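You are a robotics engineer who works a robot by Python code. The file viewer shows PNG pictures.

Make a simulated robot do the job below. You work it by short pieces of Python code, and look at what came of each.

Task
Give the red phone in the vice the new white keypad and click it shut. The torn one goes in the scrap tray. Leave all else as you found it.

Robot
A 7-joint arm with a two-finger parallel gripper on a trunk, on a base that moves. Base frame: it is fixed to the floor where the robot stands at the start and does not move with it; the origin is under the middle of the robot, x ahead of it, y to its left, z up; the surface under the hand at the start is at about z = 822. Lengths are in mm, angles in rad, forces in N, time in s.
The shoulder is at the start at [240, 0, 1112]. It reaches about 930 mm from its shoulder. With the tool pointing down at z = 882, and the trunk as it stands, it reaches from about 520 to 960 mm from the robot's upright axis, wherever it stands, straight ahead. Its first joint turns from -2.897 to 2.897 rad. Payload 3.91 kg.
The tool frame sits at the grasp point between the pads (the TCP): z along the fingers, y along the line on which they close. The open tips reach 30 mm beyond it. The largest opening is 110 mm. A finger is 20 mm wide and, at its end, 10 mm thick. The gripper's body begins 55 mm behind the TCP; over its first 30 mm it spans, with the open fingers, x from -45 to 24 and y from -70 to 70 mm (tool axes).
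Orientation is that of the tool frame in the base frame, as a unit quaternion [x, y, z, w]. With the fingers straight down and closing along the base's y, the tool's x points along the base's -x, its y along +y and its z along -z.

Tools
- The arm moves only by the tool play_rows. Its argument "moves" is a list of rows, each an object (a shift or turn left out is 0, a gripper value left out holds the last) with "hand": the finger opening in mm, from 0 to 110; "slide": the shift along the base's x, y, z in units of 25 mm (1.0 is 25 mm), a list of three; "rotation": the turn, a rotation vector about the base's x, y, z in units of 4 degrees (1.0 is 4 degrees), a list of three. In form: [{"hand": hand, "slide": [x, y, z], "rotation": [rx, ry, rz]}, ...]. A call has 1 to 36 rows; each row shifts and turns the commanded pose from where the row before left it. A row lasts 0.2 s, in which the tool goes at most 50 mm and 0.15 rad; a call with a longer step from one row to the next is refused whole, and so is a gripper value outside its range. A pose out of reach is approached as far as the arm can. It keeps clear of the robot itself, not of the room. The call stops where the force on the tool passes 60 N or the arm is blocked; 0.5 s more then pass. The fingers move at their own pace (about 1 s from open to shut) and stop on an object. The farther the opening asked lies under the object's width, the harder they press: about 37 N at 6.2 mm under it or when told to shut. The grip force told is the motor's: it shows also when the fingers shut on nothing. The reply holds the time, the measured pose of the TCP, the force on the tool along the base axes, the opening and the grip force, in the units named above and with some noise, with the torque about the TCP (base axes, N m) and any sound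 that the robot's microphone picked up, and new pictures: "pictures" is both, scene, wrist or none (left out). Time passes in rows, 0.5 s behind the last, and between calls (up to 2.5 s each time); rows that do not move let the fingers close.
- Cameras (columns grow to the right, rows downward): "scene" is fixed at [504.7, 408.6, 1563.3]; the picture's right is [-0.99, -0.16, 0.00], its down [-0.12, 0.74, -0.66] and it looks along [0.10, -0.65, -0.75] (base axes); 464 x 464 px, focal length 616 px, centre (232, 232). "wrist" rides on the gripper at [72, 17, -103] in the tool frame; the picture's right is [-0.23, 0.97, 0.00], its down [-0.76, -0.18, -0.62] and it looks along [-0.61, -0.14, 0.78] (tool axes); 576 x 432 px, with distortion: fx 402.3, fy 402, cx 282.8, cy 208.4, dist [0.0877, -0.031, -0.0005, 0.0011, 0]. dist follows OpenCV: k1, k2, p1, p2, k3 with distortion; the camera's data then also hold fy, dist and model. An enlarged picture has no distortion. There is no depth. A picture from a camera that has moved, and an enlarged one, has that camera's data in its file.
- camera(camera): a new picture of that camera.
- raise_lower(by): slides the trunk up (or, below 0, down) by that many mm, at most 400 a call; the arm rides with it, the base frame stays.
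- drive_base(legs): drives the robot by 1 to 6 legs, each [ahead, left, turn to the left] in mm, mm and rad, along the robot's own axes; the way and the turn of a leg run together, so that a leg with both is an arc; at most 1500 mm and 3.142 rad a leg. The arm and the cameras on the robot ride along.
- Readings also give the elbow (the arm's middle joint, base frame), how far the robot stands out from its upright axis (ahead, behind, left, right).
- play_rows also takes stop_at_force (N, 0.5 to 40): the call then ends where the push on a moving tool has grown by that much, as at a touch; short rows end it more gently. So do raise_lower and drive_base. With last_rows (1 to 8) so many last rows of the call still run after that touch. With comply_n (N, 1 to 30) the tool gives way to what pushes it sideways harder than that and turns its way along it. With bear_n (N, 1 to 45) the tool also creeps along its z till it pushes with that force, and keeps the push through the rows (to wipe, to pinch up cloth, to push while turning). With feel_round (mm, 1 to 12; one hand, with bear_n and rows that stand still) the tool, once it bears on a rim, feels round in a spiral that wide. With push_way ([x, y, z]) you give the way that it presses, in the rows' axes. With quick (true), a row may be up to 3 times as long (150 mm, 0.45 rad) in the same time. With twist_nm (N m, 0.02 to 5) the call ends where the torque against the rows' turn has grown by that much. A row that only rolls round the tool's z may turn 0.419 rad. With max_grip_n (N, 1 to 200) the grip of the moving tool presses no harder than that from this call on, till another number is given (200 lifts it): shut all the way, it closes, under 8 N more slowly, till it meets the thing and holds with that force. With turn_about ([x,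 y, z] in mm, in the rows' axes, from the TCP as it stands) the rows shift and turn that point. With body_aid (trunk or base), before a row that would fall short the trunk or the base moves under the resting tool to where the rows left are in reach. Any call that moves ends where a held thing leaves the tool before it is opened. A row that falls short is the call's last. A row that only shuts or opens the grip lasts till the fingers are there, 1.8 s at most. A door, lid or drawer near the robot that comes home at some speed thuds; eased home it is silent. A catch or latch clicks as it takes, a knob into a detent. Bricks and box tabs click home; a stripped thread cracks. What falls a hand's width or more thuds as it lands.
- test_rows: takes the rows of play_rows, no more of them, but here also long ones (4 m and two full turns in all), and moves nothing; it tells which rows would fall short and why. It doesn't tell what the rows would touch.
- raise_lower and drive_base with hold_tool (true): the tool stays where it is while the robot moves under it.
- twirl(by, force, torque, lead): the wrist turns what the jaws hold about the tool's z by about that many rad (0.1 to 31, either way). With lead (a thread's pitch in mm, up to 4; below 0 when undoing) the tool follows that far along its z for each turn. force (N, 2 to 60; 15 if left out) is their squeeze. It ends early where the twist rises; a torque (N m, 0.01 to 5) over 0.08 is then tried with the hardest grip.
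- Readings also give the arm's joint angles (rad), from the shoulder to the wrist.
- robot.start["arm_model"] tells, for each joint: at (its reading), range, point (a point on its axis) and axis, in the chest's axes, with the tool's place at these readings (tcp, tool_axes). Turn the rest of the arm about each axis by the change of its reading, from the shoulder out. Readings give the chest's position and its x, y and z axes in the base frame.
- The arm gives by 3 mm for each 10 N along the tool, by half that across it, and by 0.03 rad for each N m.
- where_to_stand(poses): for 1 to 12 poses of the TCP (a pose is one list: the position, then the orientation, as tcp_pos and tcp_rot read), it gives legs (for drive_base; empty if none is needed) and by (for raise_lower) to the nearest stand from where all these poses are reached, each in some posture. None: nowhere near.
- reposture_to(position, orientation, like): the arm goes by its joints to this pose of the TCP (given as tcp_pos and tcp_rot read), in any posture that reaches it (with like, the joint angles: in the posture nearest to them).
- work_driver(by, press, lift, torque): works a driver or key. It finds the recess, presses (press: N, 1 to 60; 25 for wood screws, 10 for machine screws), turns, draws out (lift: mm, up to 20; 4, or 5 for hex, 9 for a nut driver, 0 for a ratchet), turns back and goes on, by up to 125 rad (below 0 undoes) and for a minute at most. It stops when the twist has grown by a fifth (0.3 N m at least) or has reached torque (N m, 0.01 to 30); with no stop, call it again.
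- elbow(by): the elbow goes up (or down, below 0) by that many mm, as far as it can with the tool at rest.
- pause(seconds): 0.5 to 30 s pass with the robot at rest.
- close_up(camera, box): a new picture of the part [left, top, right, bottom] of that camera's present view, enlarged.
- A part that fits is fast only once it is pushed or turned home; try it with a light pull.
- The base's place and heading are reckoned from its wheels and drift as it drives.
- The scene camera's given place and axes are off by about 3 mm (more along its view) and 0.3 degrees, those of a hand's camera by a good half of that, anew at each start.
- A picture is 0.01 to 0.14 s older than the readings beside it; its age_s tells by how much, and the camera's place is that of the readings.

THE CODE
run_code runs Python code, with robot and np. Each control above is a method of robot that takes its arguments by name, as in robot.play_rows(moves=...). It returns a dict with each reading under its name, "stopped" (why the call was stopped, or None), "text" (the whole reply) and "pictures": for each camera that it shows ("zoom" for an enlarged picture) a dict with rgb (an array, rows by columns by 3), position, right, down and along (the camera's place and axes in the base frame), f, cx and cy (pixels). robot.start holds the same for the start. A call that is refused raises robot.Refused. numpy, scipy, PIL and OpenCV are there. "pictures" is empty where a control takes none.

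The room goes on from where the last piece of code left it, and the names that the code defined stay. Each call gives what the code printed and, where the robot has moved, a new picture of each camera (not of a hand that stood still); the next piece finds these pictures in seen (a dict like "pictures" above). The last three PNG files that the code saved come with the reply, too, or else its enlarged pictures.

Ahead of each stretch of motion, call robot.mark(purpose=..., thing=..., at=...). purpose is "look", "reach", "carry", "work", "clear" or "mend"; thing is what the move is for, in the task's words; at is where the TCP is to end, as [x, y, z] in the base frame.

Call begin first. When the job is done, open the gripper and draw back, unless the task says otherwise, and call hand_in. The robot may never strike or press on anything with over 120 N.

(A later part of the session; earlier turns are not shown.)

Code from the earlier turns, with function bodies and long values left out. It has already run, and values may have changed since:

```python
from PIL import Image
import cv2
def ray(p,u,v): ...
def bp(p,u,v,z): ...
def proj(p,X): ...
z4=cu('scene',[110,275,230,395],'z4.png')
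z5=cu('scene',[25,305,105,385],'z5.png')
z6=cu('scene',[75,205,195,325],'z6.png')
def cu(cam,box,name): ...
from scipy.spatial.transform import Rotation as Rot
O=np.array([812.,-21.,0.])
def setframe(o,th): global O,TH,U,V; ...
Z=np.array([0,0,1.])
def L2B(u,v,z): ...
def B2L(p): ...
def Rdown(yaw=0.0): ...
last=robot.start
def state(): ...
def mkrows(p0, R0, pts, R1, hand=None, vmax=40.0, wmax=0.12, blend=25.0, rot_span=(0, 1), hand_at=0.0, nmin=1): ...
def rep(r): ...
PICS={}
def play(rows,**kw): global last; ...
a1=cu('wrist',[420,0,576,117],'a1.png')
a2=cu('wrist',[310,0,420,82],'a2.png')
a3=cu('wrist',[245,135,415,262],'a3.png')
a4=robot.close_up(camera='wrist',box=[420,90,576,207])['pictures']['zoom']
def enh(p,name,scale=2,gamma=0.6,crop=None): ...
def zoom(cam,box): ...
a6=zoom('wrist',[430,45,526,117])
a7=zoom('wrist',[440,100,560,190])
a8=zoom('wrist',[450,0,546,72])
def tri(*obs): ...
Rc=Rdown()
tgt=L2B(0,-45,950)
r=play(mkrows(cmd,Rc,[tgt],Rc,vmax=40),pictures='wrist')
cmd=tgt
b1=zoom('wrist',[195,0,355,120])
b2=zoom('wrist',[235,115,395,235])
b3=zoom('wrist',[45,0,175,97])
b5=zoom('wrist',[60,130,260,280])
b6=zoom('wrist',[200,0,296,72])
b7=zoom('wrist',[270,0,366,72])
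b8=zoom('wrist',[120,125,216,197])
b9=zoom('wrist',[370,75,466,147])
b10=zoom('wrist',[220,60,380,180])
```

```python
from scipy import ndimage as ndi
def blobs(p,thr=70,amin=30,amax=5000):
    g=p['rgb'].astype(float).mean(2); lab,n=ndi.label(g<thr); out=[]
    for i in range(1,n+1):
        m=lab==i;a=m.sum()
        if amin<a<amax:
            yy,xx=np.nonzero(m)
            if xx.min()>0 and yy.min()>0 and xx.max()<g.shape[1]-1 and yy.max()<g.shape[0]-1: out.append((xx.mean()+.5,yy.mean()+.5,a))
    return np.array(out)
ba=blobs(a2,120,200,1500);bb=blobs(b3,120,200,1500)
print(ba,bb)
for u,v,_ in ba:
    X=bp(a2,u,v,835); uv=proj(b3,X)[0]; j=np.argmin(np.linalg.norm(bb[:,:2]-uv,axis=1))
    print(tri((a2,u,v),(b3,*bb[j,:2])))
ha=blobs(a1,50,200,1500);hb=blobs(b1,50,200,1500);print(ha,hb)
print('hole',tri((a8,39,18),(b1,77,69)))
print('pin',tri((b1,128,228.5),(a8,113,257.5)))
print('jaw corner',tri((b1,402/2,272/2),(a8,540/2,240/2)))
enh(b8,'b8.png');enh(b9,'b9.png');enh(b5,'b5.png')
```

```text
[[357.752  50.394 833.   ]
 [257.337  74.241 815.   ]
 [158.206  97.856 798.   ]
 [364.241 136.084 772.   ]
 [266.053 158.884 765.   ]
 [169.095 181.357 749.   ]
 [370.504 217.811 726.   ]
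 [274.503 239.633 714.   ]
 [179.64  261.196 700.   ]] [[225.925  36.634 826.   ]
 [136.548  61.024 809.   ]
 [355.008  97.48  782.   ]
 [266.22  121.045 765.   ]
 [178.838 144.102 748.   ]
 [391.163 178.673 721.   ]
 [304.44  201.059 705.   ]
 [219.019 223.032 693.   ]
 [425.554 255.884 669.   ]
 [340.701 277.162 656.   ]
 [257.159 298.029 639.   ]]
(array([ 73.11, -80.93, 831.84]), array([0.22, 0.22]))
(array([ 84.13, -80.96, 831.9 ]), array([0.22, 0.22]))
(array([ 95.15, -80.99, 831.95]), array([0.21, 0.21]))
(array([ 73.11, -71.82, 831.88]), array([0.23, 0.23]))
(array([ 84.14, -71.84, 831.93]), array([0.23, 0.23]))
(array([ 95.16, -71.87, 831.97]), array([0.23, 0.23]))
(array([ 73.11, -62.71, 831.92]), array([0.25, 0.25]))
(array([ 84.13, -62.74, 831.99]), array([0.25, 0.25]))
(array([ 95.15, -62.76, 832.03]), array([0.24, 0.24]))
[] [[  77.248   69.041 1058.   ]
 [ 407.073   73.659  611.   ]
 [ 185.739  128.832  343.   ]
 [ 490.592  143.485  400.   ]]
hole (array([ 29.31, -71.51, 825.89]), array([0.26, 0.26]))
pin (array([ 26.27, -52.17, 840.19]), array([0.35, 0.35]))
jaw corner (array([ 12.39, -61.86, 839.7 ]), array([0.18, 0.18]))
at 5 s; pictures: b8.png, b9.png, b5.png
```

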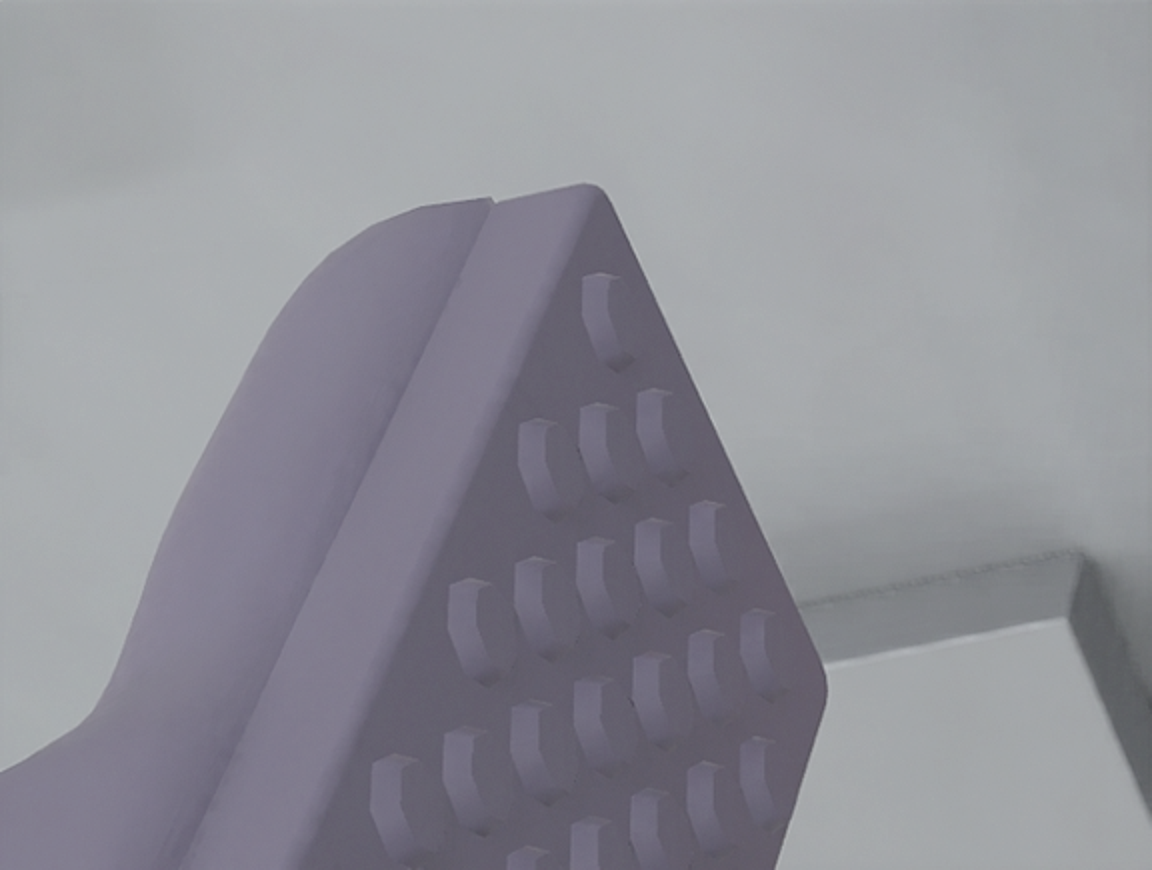

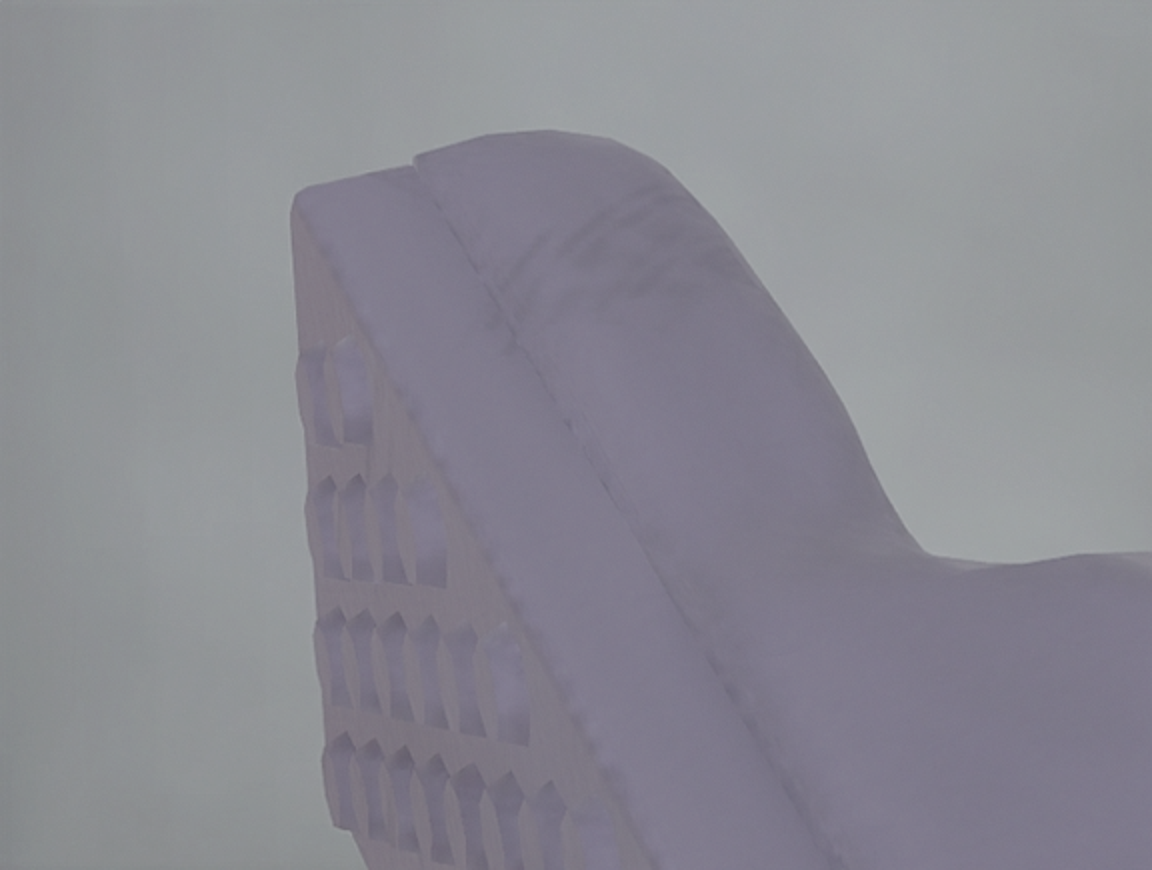

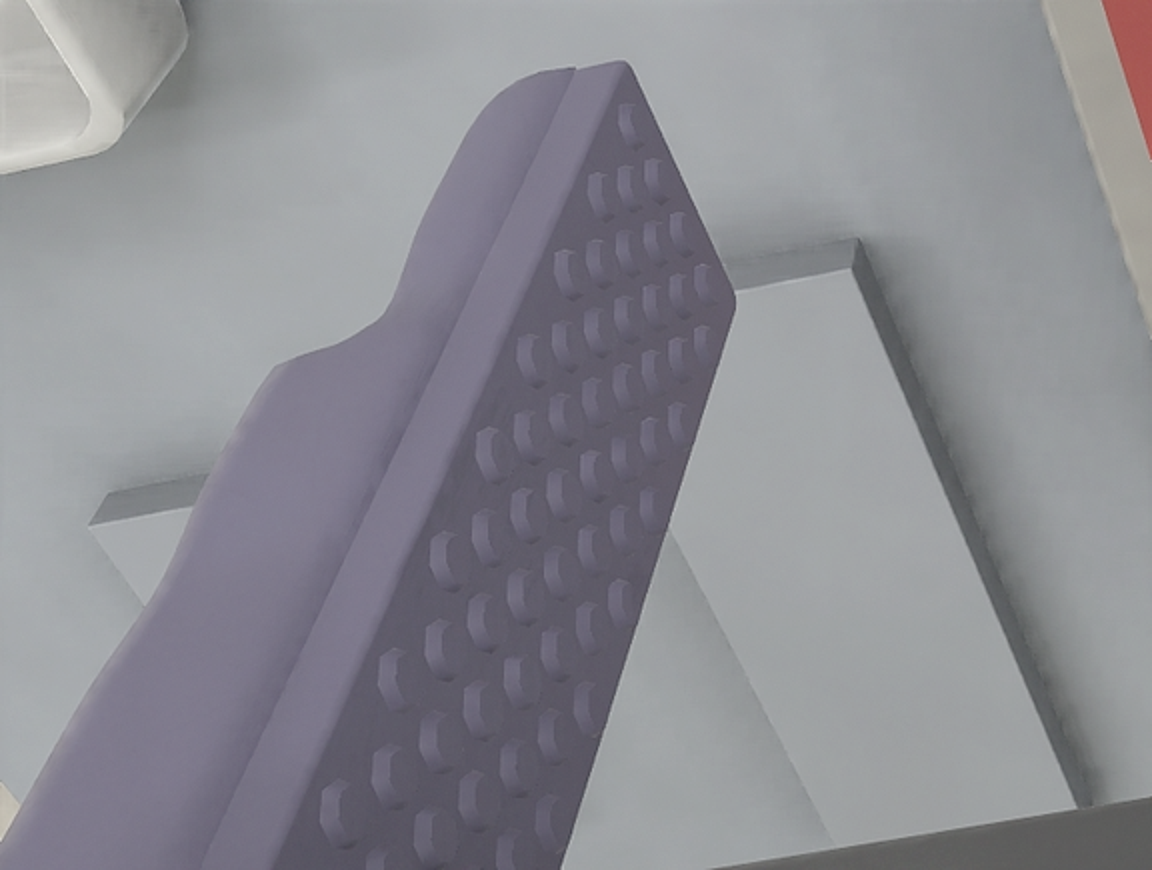

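```python
pb,Rb=state()
def totool(p,pos,R):
    q=dict(p); Ri=R.inv()
    q['position']=Ri.apply(p['position']-pos)
    for k in('right','down','along'): q[k]=Ri.apply(p[k])
    return q
def hit(p,u,v,ax,val):
    d=ray(p,u,v);t=(val-p['position'][ax])/d[ax];return p['position']+t*d
t8,t9=totool(b8,pb,Rb),totool(b9,pb,Rb)
print({k:t8[k] for k in('position','right','down','along')})
for t,u,v,y in [(t8,603,180,-40.1),(t8,831,682,-40.1),(t8,775,868,-40.1),(t8,305,868,-40.1),(t9,291,190,40.1),(t9,660,868,40.1)]:
    print(hit(t,u/2,v/2,1,y),hit(t,u/2,v/2,2,30))
print(proj(t8,[[10,-40.1,30],[-10,-40.1,30]])*2,proj(t9,[[10,40.1,30],[-10,40.1,30]])*2)
print('padA',tri((b5,852/2,268/2),(a3,514,60)),tri((b5,858/2,239/2),(a3,509,44)))
print('padB',tri((b5,89/2,526/2),(a3,55,201)),tri((b5,106/2,494/2),(a3,56,185)))
```

```text
{'position': array([  71.227,   17.163, -102.694]), 'right': array([-0.228,  0.974, -0.003]), 'down': array([-0.761, -0.181, -0.623]), 'along': array([-0.608, -0.14 ,  0.782])}
[  8.456 -40.1    31.472] [  9.144 -39.472  30.   ]
[-10.784 -40.1    31.271] [-10.005 -39.557  30.   ]
[-10.864 -40.1    21.077] [-16.782 -44.228  30.   ]
[  8.427 -40.1    -3.881] [-13.105 -59.734  30.   ]
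[12.854 40.1   21.88 ] [ 9.049 41.595 30.   ]
[ 12.909  40.1   -13.626] [-15.656  51.335  30.   ]
[[572.565 160.208]
 [815.328 685.218]] [[234.813 170.058]
 [280.667 784.408]]
padA (array([ 66.17,  20.2 , 827.05]), array([0.28, 0.28])) (array([ 66.05,  19.57, 821.61]), array([0.45, 0.45]))
padB (array([173.44,  34.64, 827.95]), array([0.37, 0.37])) (array([173.35,  34.23, 822.11]), array([0.37, 0.37]))
at 5 s; pictures: none, as the robot has not moved
```

```python
from scipy.optimize import least_squares
CAMP=t8['position'].copy(); CAMR=np.stack([t8['right'],t8['down'],t8['along']],1)
def toolpose(p):
    M=np.stack([p['right'],p['down'],p['along']],1)
    R=Rot.from_matrix(M@np.linalg.inv(CAMR)); return p['position']-R.apply(CAMP),R
CORR=np.zeros(6)
def fix(p,c=None):
    c=CORR if c is None else c
    pos,R=toolpose(p); q=dict(p)
    q['position']=p['position']+R.apply(c[:3]); dR=Rot.from_rotvec(R.apply(np.deg2rad(c[3:])))
    for k in('right','down','along'): q[k]=dR.apply(p[k])
    return q
pairs=[]
for u,v,_ in ba[[0,2,6,8]]:
    X=bp(a2,u,v,835); uv=proj(b3,X)[0]; j=np.argmin(np.linalg.norm(bb[:,:2]-uv,axis=1)); pairs.append(((a2,u,v),(b3,*bb[j,:2])))
pairs+=[((a8,39,18),(b1,77.2,69)),((b1,402/2,272/2),(a8,540/2,240/2)),((b5,852/2,268/2),(a3,514,60)),((b5,89/2,526/2),(a3,55,201))]
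def res(x):
    c=x[:6];hw,hx=x[6:]
    r=list(c[:3]/1.5)+list(c[3:]/0.17)+[(hw-40.35)/0.25,(hx-9.7)/.5]
    for t,u,v,X in [(t8,603,180,[hx,-hw,30]),(t8,831,682,[-hx,-hw,30]),(t9,291,190,[hx,hw,30])]:
        r+=list((proj(fix(t,c),X)[0]*2-[u,v])/4)
    for t,u,v,X in [(t8,305,868,[hx,-hw]),(t9,660,868,[hx,hw])]:
        r.append((hit(fix(t,c),u/2,v/2,0,X[0])[1]-X[1])/0.15)
    for A,B in pairs:
        pa,pb_=fix(A[0],c),fix(B[0],c);da,db=ray(pa,*A[1:]),ray(pb_,*B[1:]);n=np.cross(da,db);n/=np.linalg.norm(n)
        r.append((pa['position']-pb_['position'])@n/0.4)
    return np.array(r)
sol=least_squares(res,np.r_[np.zeros(6),40.3,9.7]);print(sol.x,res(sol.x).round(1))
CORR=sol.x[:6]
for A,B in pairs: print(tri((fix(A[0]),*A[1:]),(fix(B[0]),*B[1:])))
def sample(p,X):
    uv=proj(p,X.reshape(-1,3))-0.5
    im=p['rgb'].astype(float)
    out=np.stack([ndi.map_coordinates(im[:,:,k],[uv[:,1],uv[:,0]],order=1,cval=np.nan) for k in range(3)],1)
    return out.reshape(X.shape[:-1]+(3,))
def ortho(ps,z,u0,u1,v0,v1,s=8,name=None,gamma=0.7,grid=10):
    uu,vv=np.meshgrid(np.arange(u0,u1,1/s)+.5/s,np.arange(v1,v0,-1/s)-.5/s)
    X=O+uu[...,None]*U+vv[...,None]*V+z*Z
    im=np.full(X.shape,np.nan)
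    for p in ps:
        t=sample(p,X);m=np.isnan(im);im[m]=t[m]
    im=((np.nan_to_num(im)/255)**gamma*255).astype(np.uint8).copy()
    if grid:
        for u in range(int(np.ceil(u0/grid))*grid,int(u1),grid):
            cv2.putText(im,str(u),(int((u-u0)*s)-8,12),0,0.4,(255,255,0),1)
            for v in range(int(np.ceil(v0/grid))*grid,int(v1),grid):
                cv2.drawMarker(im,(int((u-u0)*s),int((v1-v)*s)),(0,255,0),cv2.MARKER_CROSS,5)
        for v in range(int(np.ceil(v0/grid))*grid,int(v1),grid): cv2.putText(im,str(v),(0,int((v1-v)*s)+4),0,0.4,(255,255,0),1)
    if name: Image.fromarray(im).save(name)
    return im
def edge(ps,z,axis,c,span,w=3,ch=lambda a:a[...,0]-a[...,1],sign=0):
    # edge position along axis (0=u,1=v) near c at the other-coordinate values span
    out=[]
    t=np.arange(c-w,c+w,0.05)
    for s_ in span:
        for p in ps:
            ss=s_+np.linspace(-1,1,9)
            a,b=np.meshgrid(t,ss)
            if axis==1:a,b=b,a
            g=ch(sample(p,O+a[...,None]*U+b[...,None]*V+z*Z)).mean(0)
            if np.isnan(g).any(): continue
            d=ndi.gaussian_filter1d(g,2,order=1); d=np.abs(d) if sign==0 else d*sign
            out.append((s_,t[np.argmax(d)]));break
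    return np.array(out)
A_=[fix(p) for p in (a6,a8,a7,a1,a4)];B_=[fix(p) for p in (b1,b2,b10)]
for z in (848,850,852):
    print(z,'left a',edge(A_,z,0,-25,[-10,0,10,30,40],4)[:,1],'left b',edge(B_,z,0,-25,[-45,-30,-10,0,10,30,40],4)[:,1])
    print('   right b',edge(B_,z,0,23,[-45,-30,-10,0,10,30,40],4)[:,1],'far b',edge(B_,z,1,56,[-15,0,15],5)[:,1],'far a',edge(A_,z,1,56,[-15],5)[:,1])
```

```text
[ 0.354 -0.915  0.638  0.011 -0.109  0.12  40.415  9.483] [ 0.2 -0.6  0.4  0.1 -0.6  0.7  0.3 -0.4 -0.3  1.1  0.3 -0.1 -0.2 -1.1
 -0.3  0.1  0.2  0.2  0.4  0.4  0.4  0.   0.6  1.1]
(array([ 74.19, -80.88, 831.3 ]), array([0.04, 0.04]))
(array([ 96.23, -80.98, 831.42]), array([0.03, 0.03]))
(array([ 74.23, -62.66, 831.41]), array([0.08, 0.08]))
(array([ 96.28, -62.76, 831.53]), array([0.07, 0.07]))
(array([ 30.39, -71.33, 825.29]), array([0.09, 0.09]))
(array([ 13.51, -61.68, 839.15]), array([0.01, 0.01]))
(array([ 67.49,  20.32, 826.65]), array([0.12, 0.12]))
(array([174.76,  34.46, 827.7 ]), array([0.22, 0.22]))
848 left a [-26.5  -26.5  -26.5  -26.5  -26.45] left b [-24.25 -24.2  -24.15 -24.1  -24.05 -24.   -23.95]
   right b [25.05 25.1  25.2  25.25 25.3  25.4  25.45] far b [55.9  55.8  55.75] far a [55.]
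850 left a [-25.35 -25.35 -25.35 -25.3  -25.3 ] left b [-24.2  -24.15 -24.05 -24.05 -24.   -23.95 -23.9 ]
   right b [24.6  24.7  24.8  24.85 24.85 25.   25.  ] far b [54.2  54.1  54.05] far a [53.25]
852 left a [-24.15 -24.15 -24.15 -24.15 -24.1 ] left b [-24.15 -24.05 -24.   -23.95 -23.95 -23.85 -23.8 ]
   right b [24.2  24.3  24.4  24.4  24.45 24.6  24.65] far b [52.5  52.45 52.35] far a [51.55]
at 5 s; pictures: none, as the robot has not moved
```

```python
def side(ps,ax,val,a0,a1_,z0,z1_,s=12,name='side.png',gamma=0.55):
    aa,zz=np.meshgrid(np.arange(a0,a1_,1/s)+.5/s,np.arange(z1_,z0,-1/s)-.5/s)
    X=O+zz[...,None]*Z+((val*U+aa[...,None]*V) if ax==0 else (val*V+aa[...,None]*U))
    im=np.full(X.shape,np.nan)
    for p in ps:
        t=sample(p,X);m=np.isnan(im);im[m]=t[m]
    im=((np.nan_to_num(im)/255)**gamma*255).astype(np.uint8).copy()
    for a in range(int(np.ceil(a0/5))*5,int(a1_),5):
        cv2.putText(im,str(a),(int((a-a0)*s)-8,12),0,0.4,(255,255,0),1)
        for z in range(int(np.ceil(z0/2))*2,int(z1_),2): cv2.drawMarker(im,(int((a-a0)*s),int((z1_-z)*s)),(0,255,0),cv2.MARKER_CROSS,3)
    for z in range(int(np.ceil(z0/2))*2,int(z1_),2): cv2.putText(im,str(z),(0,int((z1_-z)*s)+4),0,0.4,(255,255,0),1)
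    Image.fromarray(im).save(name)
print('right edge a',edge(A_,852.2,0,24,[-45,-40,-30,-20,-10,0],1.6,sign=-1,ch=lambda a:a[...,0])[:,1])
side(A_,0,24.1,-70,20,822,858,name='s1.png')
side([fix(b6),fix(b7)],1,-61.7,-35,35,822,858,name='s2.png')
_=ortho(B_,852.2,-40,40,-75,65,s=7,name='s3.png')
```

```text
right edge a [24.75 24.75 24.   24.05 24.8  22.65]
at 5 s; pictures: s1.png, s2.png, s3.png
```

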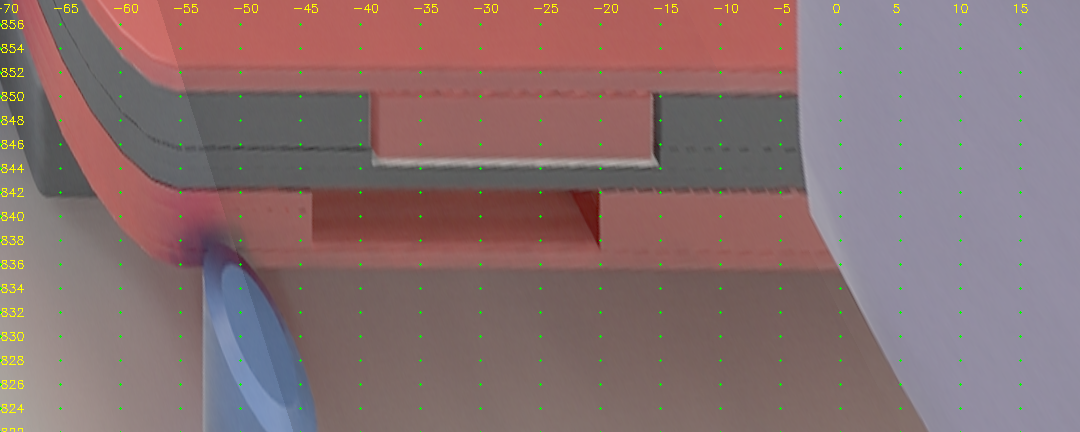

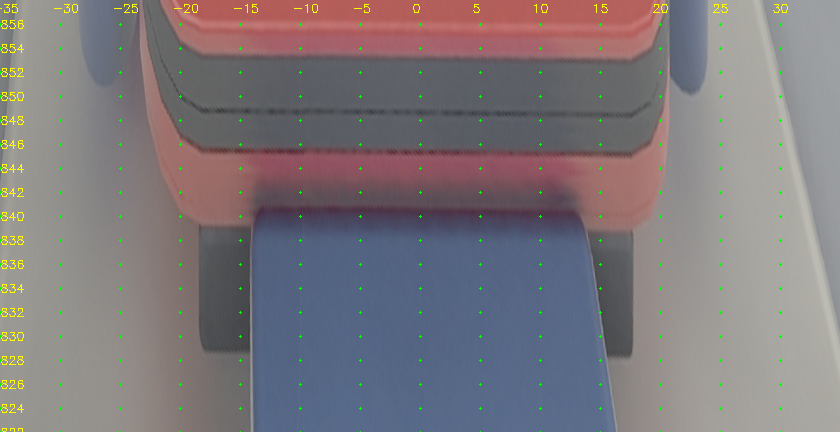

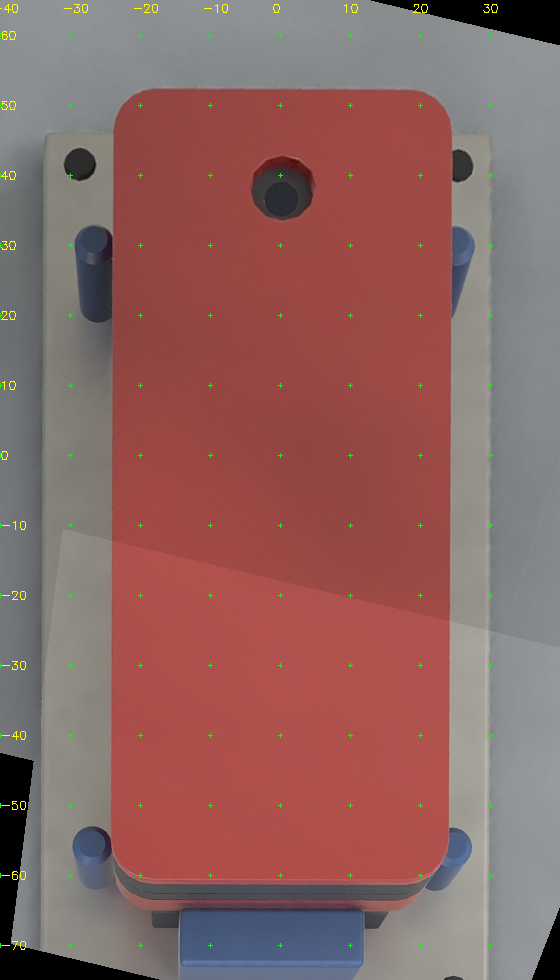

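```python
YAW=-0.15
def go(pts,yaw=None,R=None,hand=None,pictures=None,extra=[],kw={},**k):
    p,R0=state()
    R1=R if R is not None else Rdown(YAW if yaw is None else yaw)
    rows=mkrows(p,R0,[L2B(*a) for a in pts],R1,hand=hand,**k)+extra
    if pictures: kw=dict(kw,pictures=pictures)
    return play(rows,**kw)
def mark(purpose,thing,l): robot.mark(purpose=purpose,thing=thing,at=[float(x) for x in L2B(*l)])
mark('reach','back cover of the red phone',(0.2,-27,876.3))
r=go([(0.2,-27,905),(0.2,-27,888)],hand=62,vmax=25,pictures='wrist')
for i in range(4):
    c=robot.camera(camera='wrist'); pos,R=toolpose(c['pictures']['wrist'])
    print(B2L(pos).round(2),np.rad2deg((R*Rdown().inv()).as_rotvec()).round(2),list(c.keys()) if i==0 else '')
c1=zoom('wrist',[130,0,450,240]);enh(c1,'c1.png')
```

```text
t 6.2 stop None | L [  2.16 -25.95 887.5 ] rotUVZ [-0.22  0.4  -0.17] | F [ 0.1 -0.6 -0.9] T [ 0.08 -0.    0.01] | grip 62.0 0.0
[  1.   -28.47 887.43] [ 0.34 -0.09 -0.15] ['stopped', 'text', 'taken', 'pictures']
[  1.   -28.47 887.43] [ 0.34 -0.09 -0.15] 
[  1.   -28.47 887.43] [ 0.34 -0.09 -0.15] 
[  1.   -28.47 887.43] [ 0.34 -0.09 -0.15]
at 6 s; pictures: scene, wrist, c1.png
```

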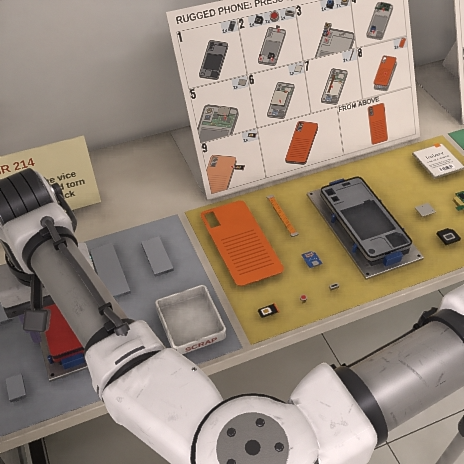

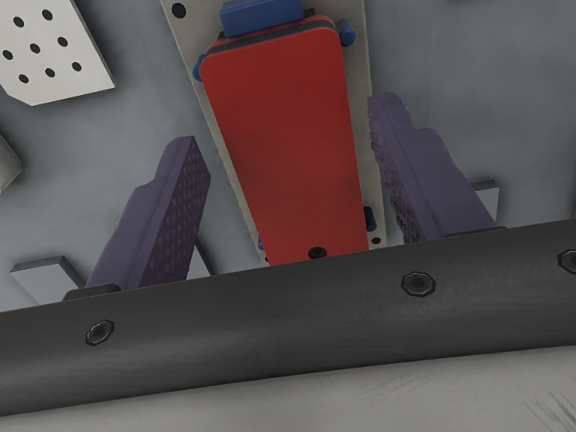

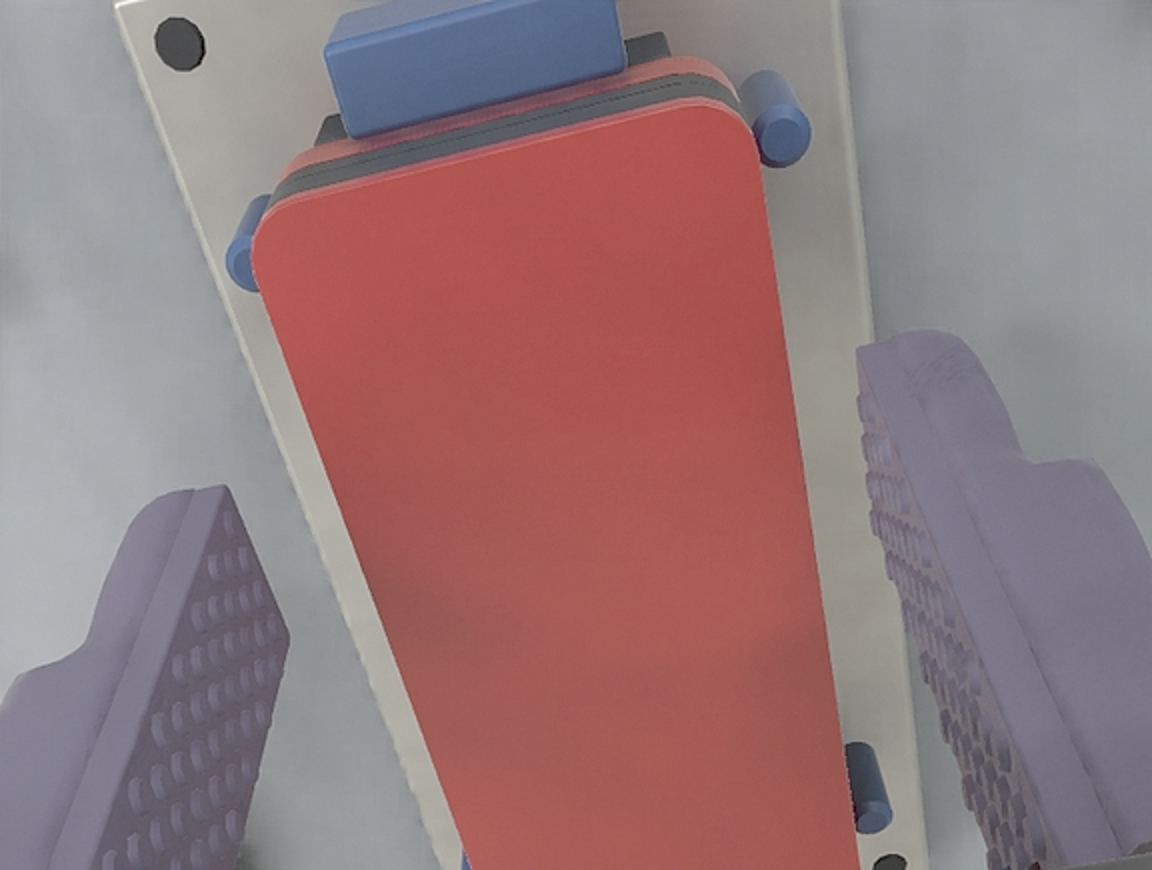

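```python
def rel(p,pos,q):
    t=totool(p,np.array(pos),Rot.from_quat(q)); return t['position'],t['right'],t['down'],t['along']
print(rel(robot.start['pictures']['wrist'],robot.start['tcp_pos'],robot.start['tcp_rot']))
print(rel(PICS['a'],[660.9,-23.7,984.3],[0.487,0.874,-0.002,0.0]))
print(rel(PICS['b'],pb,Rb.as_quat()))
print(rel(r['pictures']['wrist'],r['tcp_pos'],r['tcp_rot']))
for p in (PICS['a'],a1,a6,PICS['b'],b1,b10,r['pictures']['wrist'],c1,seen['wrist']): print(B2L(p['position']).round(2),[p[k].round(4).tolist() for k in('right','along')])
print(r['text']);print(c['text'],c['taken'])
```

```text
(array([  73.6,   17.2, -103.2]), array([-0.228,  0.974, -0.001]), array([-0.761, -0.179, -0.623]), array([-0.607, -0.141,  0.782]))
(array([  72.457,   16.96 , -103.201]), array([-0.226,  0.974, -0.001]), array([-0.762, -0.177, -0.622]), array([-0.606, -0.14 ,  0.783]))
(array([  71.227,   17.163, -102.694]), array([-0.228,  0.974, -0.003]), array([-0.761, -0.181, -0.623]), array([-0.608, -0.14 ,  0.782]))
(array([  73.725,   18.547, -102.585]), array([-0.228,  0.974, -0.001]), array([-0.761, -0.179, -0.624]), array([-0.607, -0.142,  0.782]))
[ 113.24 -149.38 1087.3 ] [[0.9473, 0.3202, -0.0021], [0.1984, -0.592, -0.7811]]
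[ 113.24 -149.38 1087.3 ] [[0.9473, 0.3202, -0.0021], [0.1984, -0.592, -0.7811]]
[ 113.24 -149.38 1087.3 ] [[0.9473, 0.3202, -0.0021], [0.1984, -0.592, -0.7811]]
[ -18.04 -117.48 1053.5 ] [[0.9503, 0.3112, -0.0026], [0.1927, -0.5951, -0.7802]]
[ -18.04 -117.48 1053.5 ] [[0.9503, 0.3112, -0.0026], [0.1927, -0.5951, -0.7802]]
[ -18.04 -117.48 1053.5 ] [[0.9503, 0.3112, -0.0026], [0.1927, -0.5951, -0.7802]]
[-15.88 -99.22 990.5 ] [[0.9502, 0.3114, 0.0066], [0.1978, -0.5871, -0.7849]]
[-15.88 -99.22 990.5 ] [[0.9502, 0.3114, 0.0066], [0.1978, -0.5871, -0.7849]]
[-15.88 -99.22 990.5 ] [[0.9502, 0.3114, 0.0066], [0.1978, -0.5871, -0.7849]]
t: 6.2
tcp_pos: [796.6, -0.0, 887.5]
tcp_rot: [0.49, 0.872, 0.004, 0.0]
force: [-0.4, 0.5, -0.9]
ft_torque: [-0.07, -0.04, 0.01]
grip_width: 62.0
gripper_force: 0.0
joint angles: [-0.794, 1.494, 1.541, 1.585, -1.487, -1.604, 0.236]
elbow: [516.6, 231.9, 1082.3]
joints allow a turn about the tool's z of: [2.618, -3.316]
trunk travel left (down, up): [-627.0, 55.0]
robot x, y, heading: [-2.3, -1.6, 0.003]
stands out: [856.0, 340.0, 340.0, 340.0]
chest position: [140.1, 0.8, 1108.8]
chest axes: [[1.0, 0.0, 0.0001], [0.0, 1.0, 0.0], [-0.0001, 0.0, 1.0]]
taken
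at 6 s; pictures: none, as the robot has not moved
```

```python
c2=zoom('wrist',[160,0,270,82]);c3=zoom('wrist',[270,0,380,82]);c4=zoom('wrist',[0,0,140,110]);c5=zoom('wrist',[280,180,400,270]);c6=zoom('wrist',[190,60,390,210])
print(blobs(c2,60,200,8000),blobs(c5,50,200,8000),blobs(b2,50,200,3000))
hc=blobs(c2,60,200,8000)[0]
print('hole',tri((fix(a8),39,18),(fix(b1),77.2,69),(fix(c2),*hc[:2])))
bc=blobs(c4,120,200,3000)
for u,v,_ in ba[[0,2,6,8]]:
    X=bp(fix(a2),u,v,831.5);o=[(fix(a2),u,v)]
    for p,b in((b3,bb),(c4,bc)):
        uv=proj(fix(p),X)[0]; d=np.linalg.norm(b[:,:2]-uv,axis=1);j=np.argmin(d)
        if d[j]<20:o.append((fix(p),*b[j,:2]))
    print(tri(*o))
C_=[fix(p) for p in(c2,c3,c5,c6,c1)]
for z in (852.2,):
    print('left',edge(C_,z,0,-24,[-45,-30,-10,0,10,30],4)[:,1],'right',edge(C_,z,0,24,[-45,-30,-10,0,10,30],4)[:,1])
for nm,P in(('a',A_),('b',B_),('c',C_)): print(nm,'near',edge(P,850.3,1,-61,[-12,0,12],1.5,sign=1)[:,1])
```

```text
[[ 102.372   63.388 4632.   ]
 [ 222.11   303.551  395.   ]
 [ 201.637  402.069  622.   ]] [[ 537.052   99.89   277.   ]
 [ 564.303  134.795  366.   ]
 [ 429.353  187.687 4862.   ]
 [ 462.548  292.882 1196.   ]] [[ 430.479  225.11  1854.   ]
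 [ 454.917  296.229  436.   ]
 [ 286.345  311.699 1680.   ]
 [ 148.625  351.662  271.   ]]
hole (array([ 30.26, -71.58, 825.04]), array([0.23, 0.42, 0.65]))
(array([ 74.11, -81.18, 831.2 ]), array([0.28, 0.37, 0.65]))
(array([ 96.23, -80.98, 831.42]), array([0.03, 0.03]))
(array([ 74.18, -62.9 , 831.22]), array([0.21, 0.38, 0.58]))
(array([ 96.24, -63.02, 831.4 ]), array([0.22, 0.36, 0.58]))
left [-24.75 -24.7  -24.6  -24.55 -24.5  -24.45] right [23.65 23.7  23.8  23.85 23.9 ]
a near [-61.05 -61.1  -61.1 ]
b near [-60.8  -60.85 -60.9 ]
c near [-61.7  -61.75 -61.8 ]
at 6 s; pictures: 070_zoom.png, 071_zoom.png, 072_zoom.png
```

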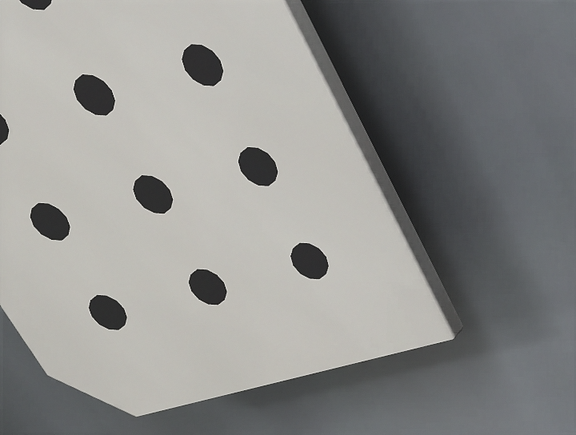

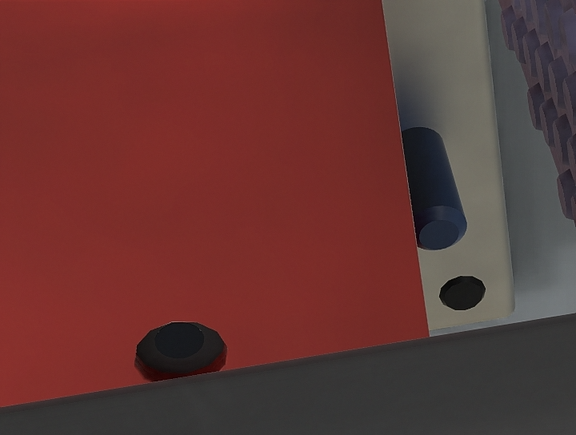

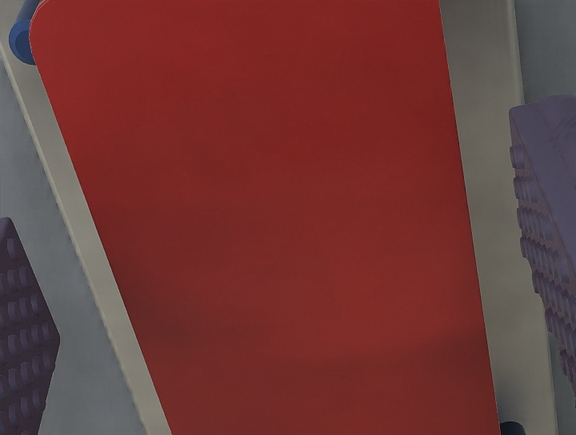

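```python
Ms=[]
for p,pos,q_ in [(robot.start['pictures']['wrist'],robot.start['tcp_pos'],robot.start['tcp_rot']),(PICS['a'],[660.9,-23.7,984.3],[0.487,0.874,-0.002,0.0]),(PICS['b'],pb,Rb.as_quat()),(r['pictures']['wrist'],r['tcp_pos'],r['tcp_rot'])]:
    Ms.append(rel(p,pos,q_))
CAMP=np.mean([m[0] for m in Ms],0); CAMR=Rot.from_matrix(np.mean([np.stack(m[1:],1) for m in Ms],0)).as_matrix()
t8,t9=totool(b8,*toolpose(b8)),totool(b9,*toolpose(b9))
sol=least_squares(res,np.r_[np.zeros(6),40.3,9.7]);CORR=sol.x[:6];print(CAMP,sol.x)
def state():
    return toolpose(robot.camera(camera='wrist')['pictures']['wrist'])
def where():
    p,R=state(); e=np.rad2deg((R*Rdown().inv()).as_rotvec())
    print('  CAM-TCP',B2L(p).round(2),'tip',B2L(p+R.apply([0,0,30])).round(2),'rot',np.array([e@U,e@V,e[2]]).round(2)); return B2L(p)
def play(rows,**kw):
    global last
    r=robot.play_rows(moves=rows,**kw); last=r; rep(r); where(); return r
def covermeas(P,z=852.2):
    l=edge(P,z,0,-24,[-48,-44,-5,0,10,20],4);rr=edge(P,z,0,24,[-48,-44,-5,0,10,20],4);n=edge(P,z-1.9,1,-61,[-12,0,12],2,sign=1)
    print('left',l[:,1],'right',rr[:,1],'near',n[:,1])
A_=[fix(p) for p in (a6,a8,a7,a1,a4)];B_=[fix(p) for p in (b1,b2,b10)];C_=[fix(p) for p in(c2,c3,c5,c6,c1)]
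for P in (A_,B_,C_): covermeas(P)
w=where()
```

```text
[  72.752   17.468 -102.92 ] [-1.071 -1.192  0.593 -0.045 -0.123  0.12  40.482  9.52 ]
left [-24.15 -24.15 -24.1  -24.1 ] right [24.75 24.75 24.8  22.8  23.95 23.05] near [-59.5  -59.55 -59.55]
left [-24.05 -24.05 -23.9  -23.9  -23.85 -23.8 ] right [24.25 24.25 24.45 24.45 24.5  24.55] near [-59.3  -59.35 -59.4 ]
left [-24.6  -24.6  -24.45 -24.4  -24.4  -24.35] right [23.8  23.8  24.   24.   24.05 24.1 ] near [-60.25 -60.3  -60.35]
  CAM-TCP [  1.22 -26.88 887.23] tip [  1.04 -26.98 857.23] rot [-0.19  0.34 -0.2 ]
at 6 s; pictures: none, as the robot has not moved
```

```python
YAW=-0.2
r=go([(-0.3,-26.4,876.4)],vmax=6,pictures='wrist')
d1=zoom('wrist',[150,0,430,210]);enh(d1,'d1.png')
d2=zoom('wrist',[170,100,400,272])
covermeas([fix(d1),fix(d2)])
```

```text
t 6.9 stop None | L [ -1.19 -26.25 875.6 ] rotUVZ [ 0.27 -0.24 -0.17] | F [-0.  -0.4 -0.2] T [-0.    0.01  0.05] | grip 62.0 0.0
  CAM-TCP [ -0.94 -26.73 876.7 ] tip [ -0.75 -26.6  846.7 ] rot [ 0.24 -0.37 -0.12]
left [-23.75 -23.75 -23.65 -23.65 -23.6  -23.6 ] right [24.65 24.65 24.8  24.85 24.85 24.9 ] near [-60.55 -60.55 -60.6 ]
at 7 s; pictures: scene, wrist, d1.png
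```

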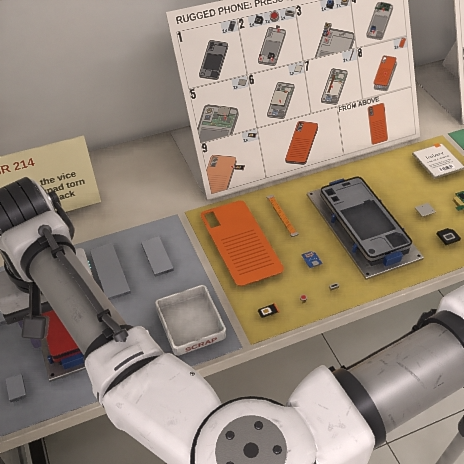

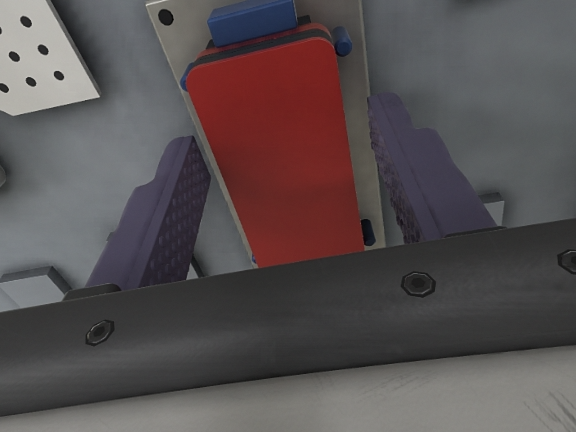

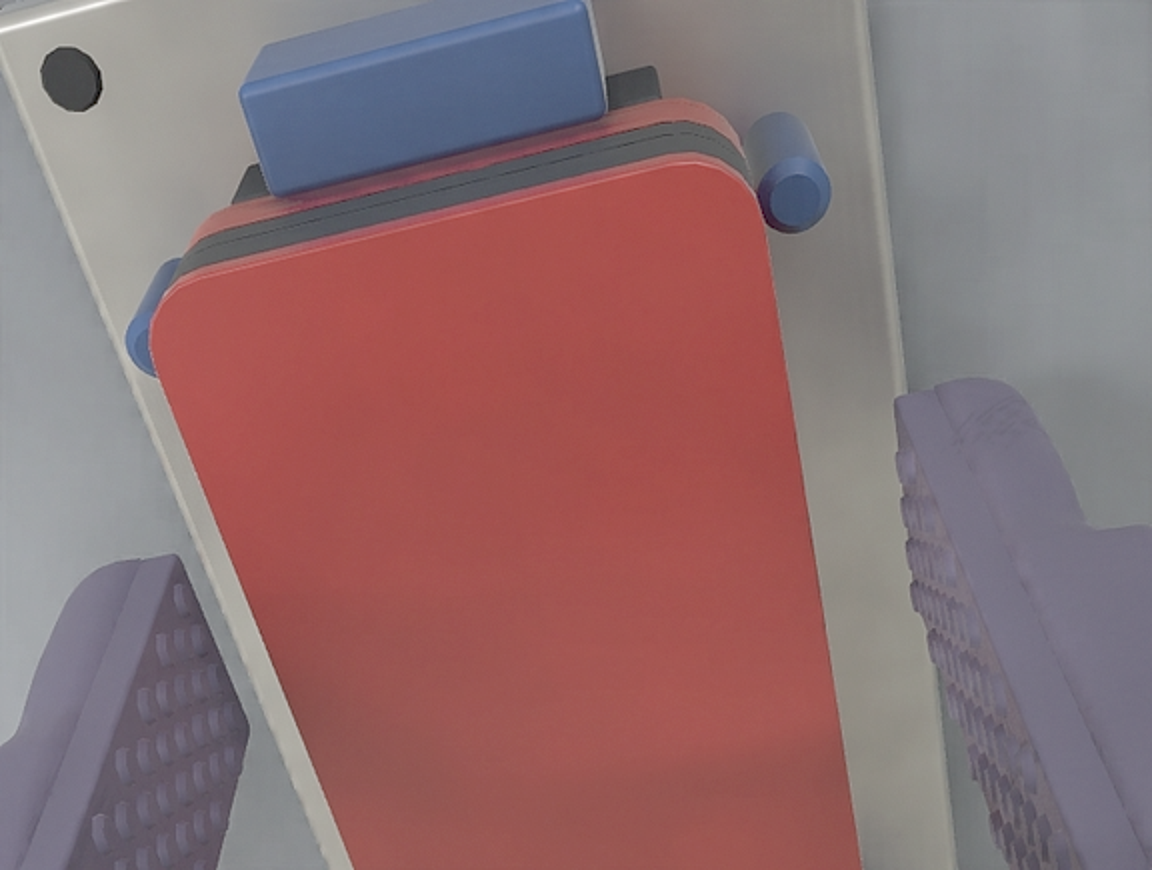

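```python
def row(du=0,dv=0,dz=0,rot=(0,0,0),hand=None):
    r={'slide':list(map(float,(du*U+dv*V+dz*Z)/25)),'rotation':list(map(float,(rot[0]*U+rot[1]*V+rot[2]*Z)/4))}
    if hand is not None:r['hand']=float(hand)
    return r
r=play([row(0.6,0,-0.2,hand=0)]+[row()]*4,pictures='wrist')
e1=zoom('wrist',[150,0,430,210]);enh(e1,'e1.png')
e2=zoom('wrist',[170,100,400,272])
covermeas([fix(e1),fix(e2)])
```

```text
t 8.7 stop None | L [  0.45 -27.02 877.  ] rotUVZ [ 0.37 -0.19 -0.17] | F [ 0.1 -0.1  2. ] T [-0.04 -0.07 -0.02] | grip 47.1 37.0
    mean force: [-0.11, -0.19, 1.1]
  CAM-TCP [ -0.26 -25.33 876.41] tip [ -0.21 -25.2  846.41] rot [ 0.23 -0.11 -0.15]
left [-24.2  -24.2  -24.   -24.   -23.95 -23.9 ] right [24.15 24.2  24.45 24.5  24.55 24.6 ] near [-59.2  -59.25 -59.35]
at 9 s; pictures: scene, wrist, e1.png
```

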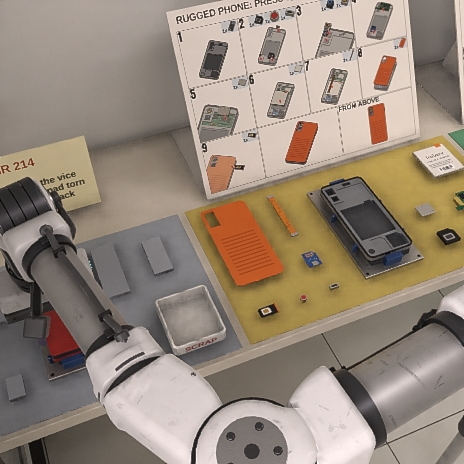

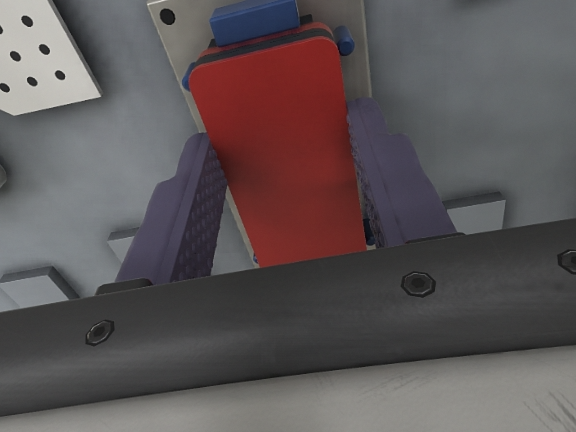

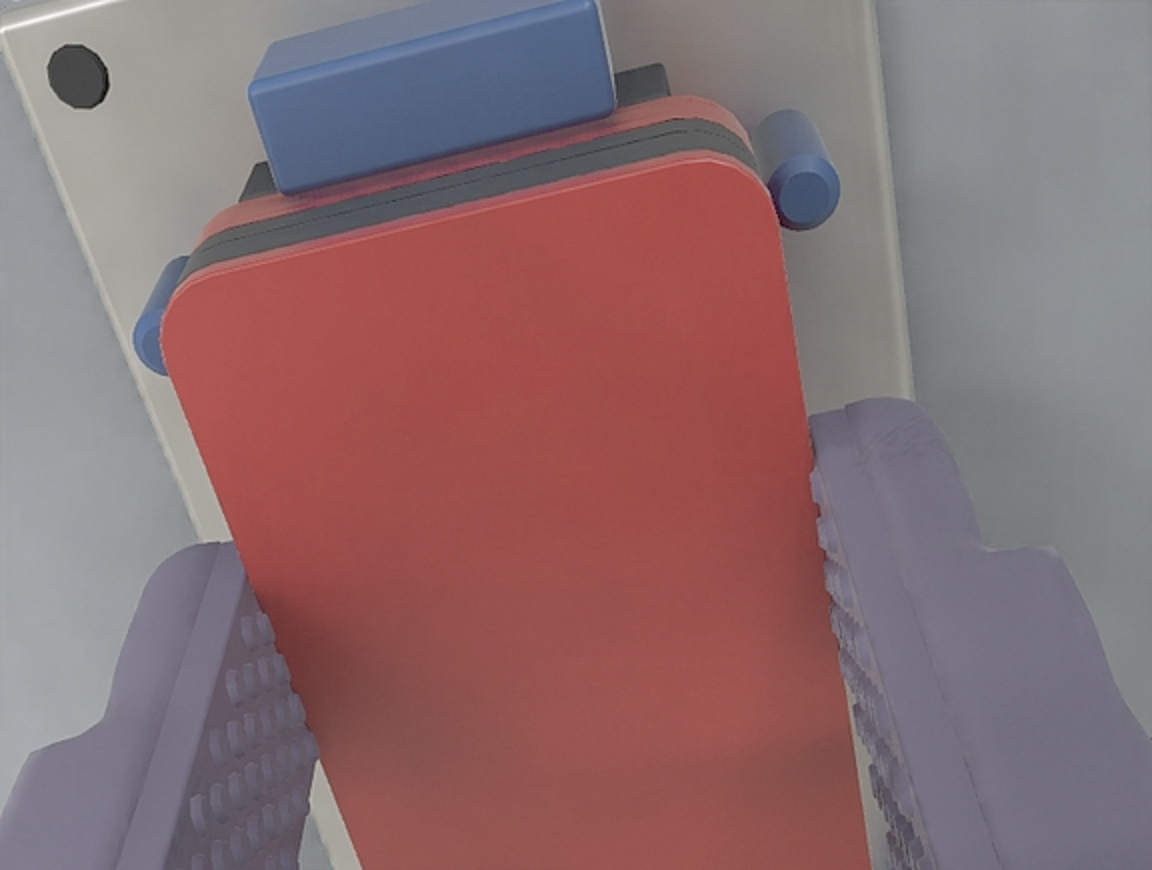

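```python
CMD=[L2B(-0.1,-25.9,876.5),Rdown(YAW)]   # running commanded pose
def play(rows,**kw):
    global last
    r=robot.play_rows(moves=rows,**kw); last=r; rep(r); w=where()
    for x in rows:
        CMD[0]=CMD[0]+np.array(x.get('slide',[0,0,0]))*25
        CMD[1]=Rot.from_rotvec(np.deg2rad(np.array(x.get('rotation',[0,0,0]))*4))*CMD[1]
    if r['stopped']:
        CMD[0][2]=(w[2]+r['tcp_pos'][2])/2
    print('  CMD',B2L(CMD[0]).round(2)); return r
def go(pts,yaw=None,R=None,hand=None,pictures=None,pre=[],extra=[],kw={},**k):
    R1=R if R is not None else (CMD[1] if yaw is None else Rdown(yaw))
    rows=pre+mkrows(CMD[0],CMD[1],[L2B(*a) for a in pts],R1,hand=hand,**k)+extra
    if pictures: kw=dict(kw,pictures=pictures)
    return play(rows,**kw)
PICS['cover_grip']=robot.camera(camera='wrist')['pictures']['wrist']
mark('work','back cover of the red phone',(-0.1,-25.9,890.5))
r=play([row(0,0,2)]*7,stop_at_force=28,pictures='wrist')
f1=zoom('wrist',[150,0,430,210]);enh(f1,'f1.png')
f2=zoom('scene',[0,280,110,390]);enh(f2,'f2.png')
```

```text
t 10.5 stop None | L [ -0.6 -27.2 891.7] rotUVZ [ 0.41 -0.03 -0.07] | F [ 0.  -0.7  0.7] T [ 0.06 -0.01 -0.04] | grip 47.1 36.8
    heard: pop
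  CAM-TCP [ -0.51 -27.05 889.93] tip [ -0.54 -26.9  859.93] rot [ 0.29  0.06 -0.07]
  CMD [ -0.1 -25.9 890.5]
at 10 s; pictures: scene, wrist, f1.png, f2.png
```

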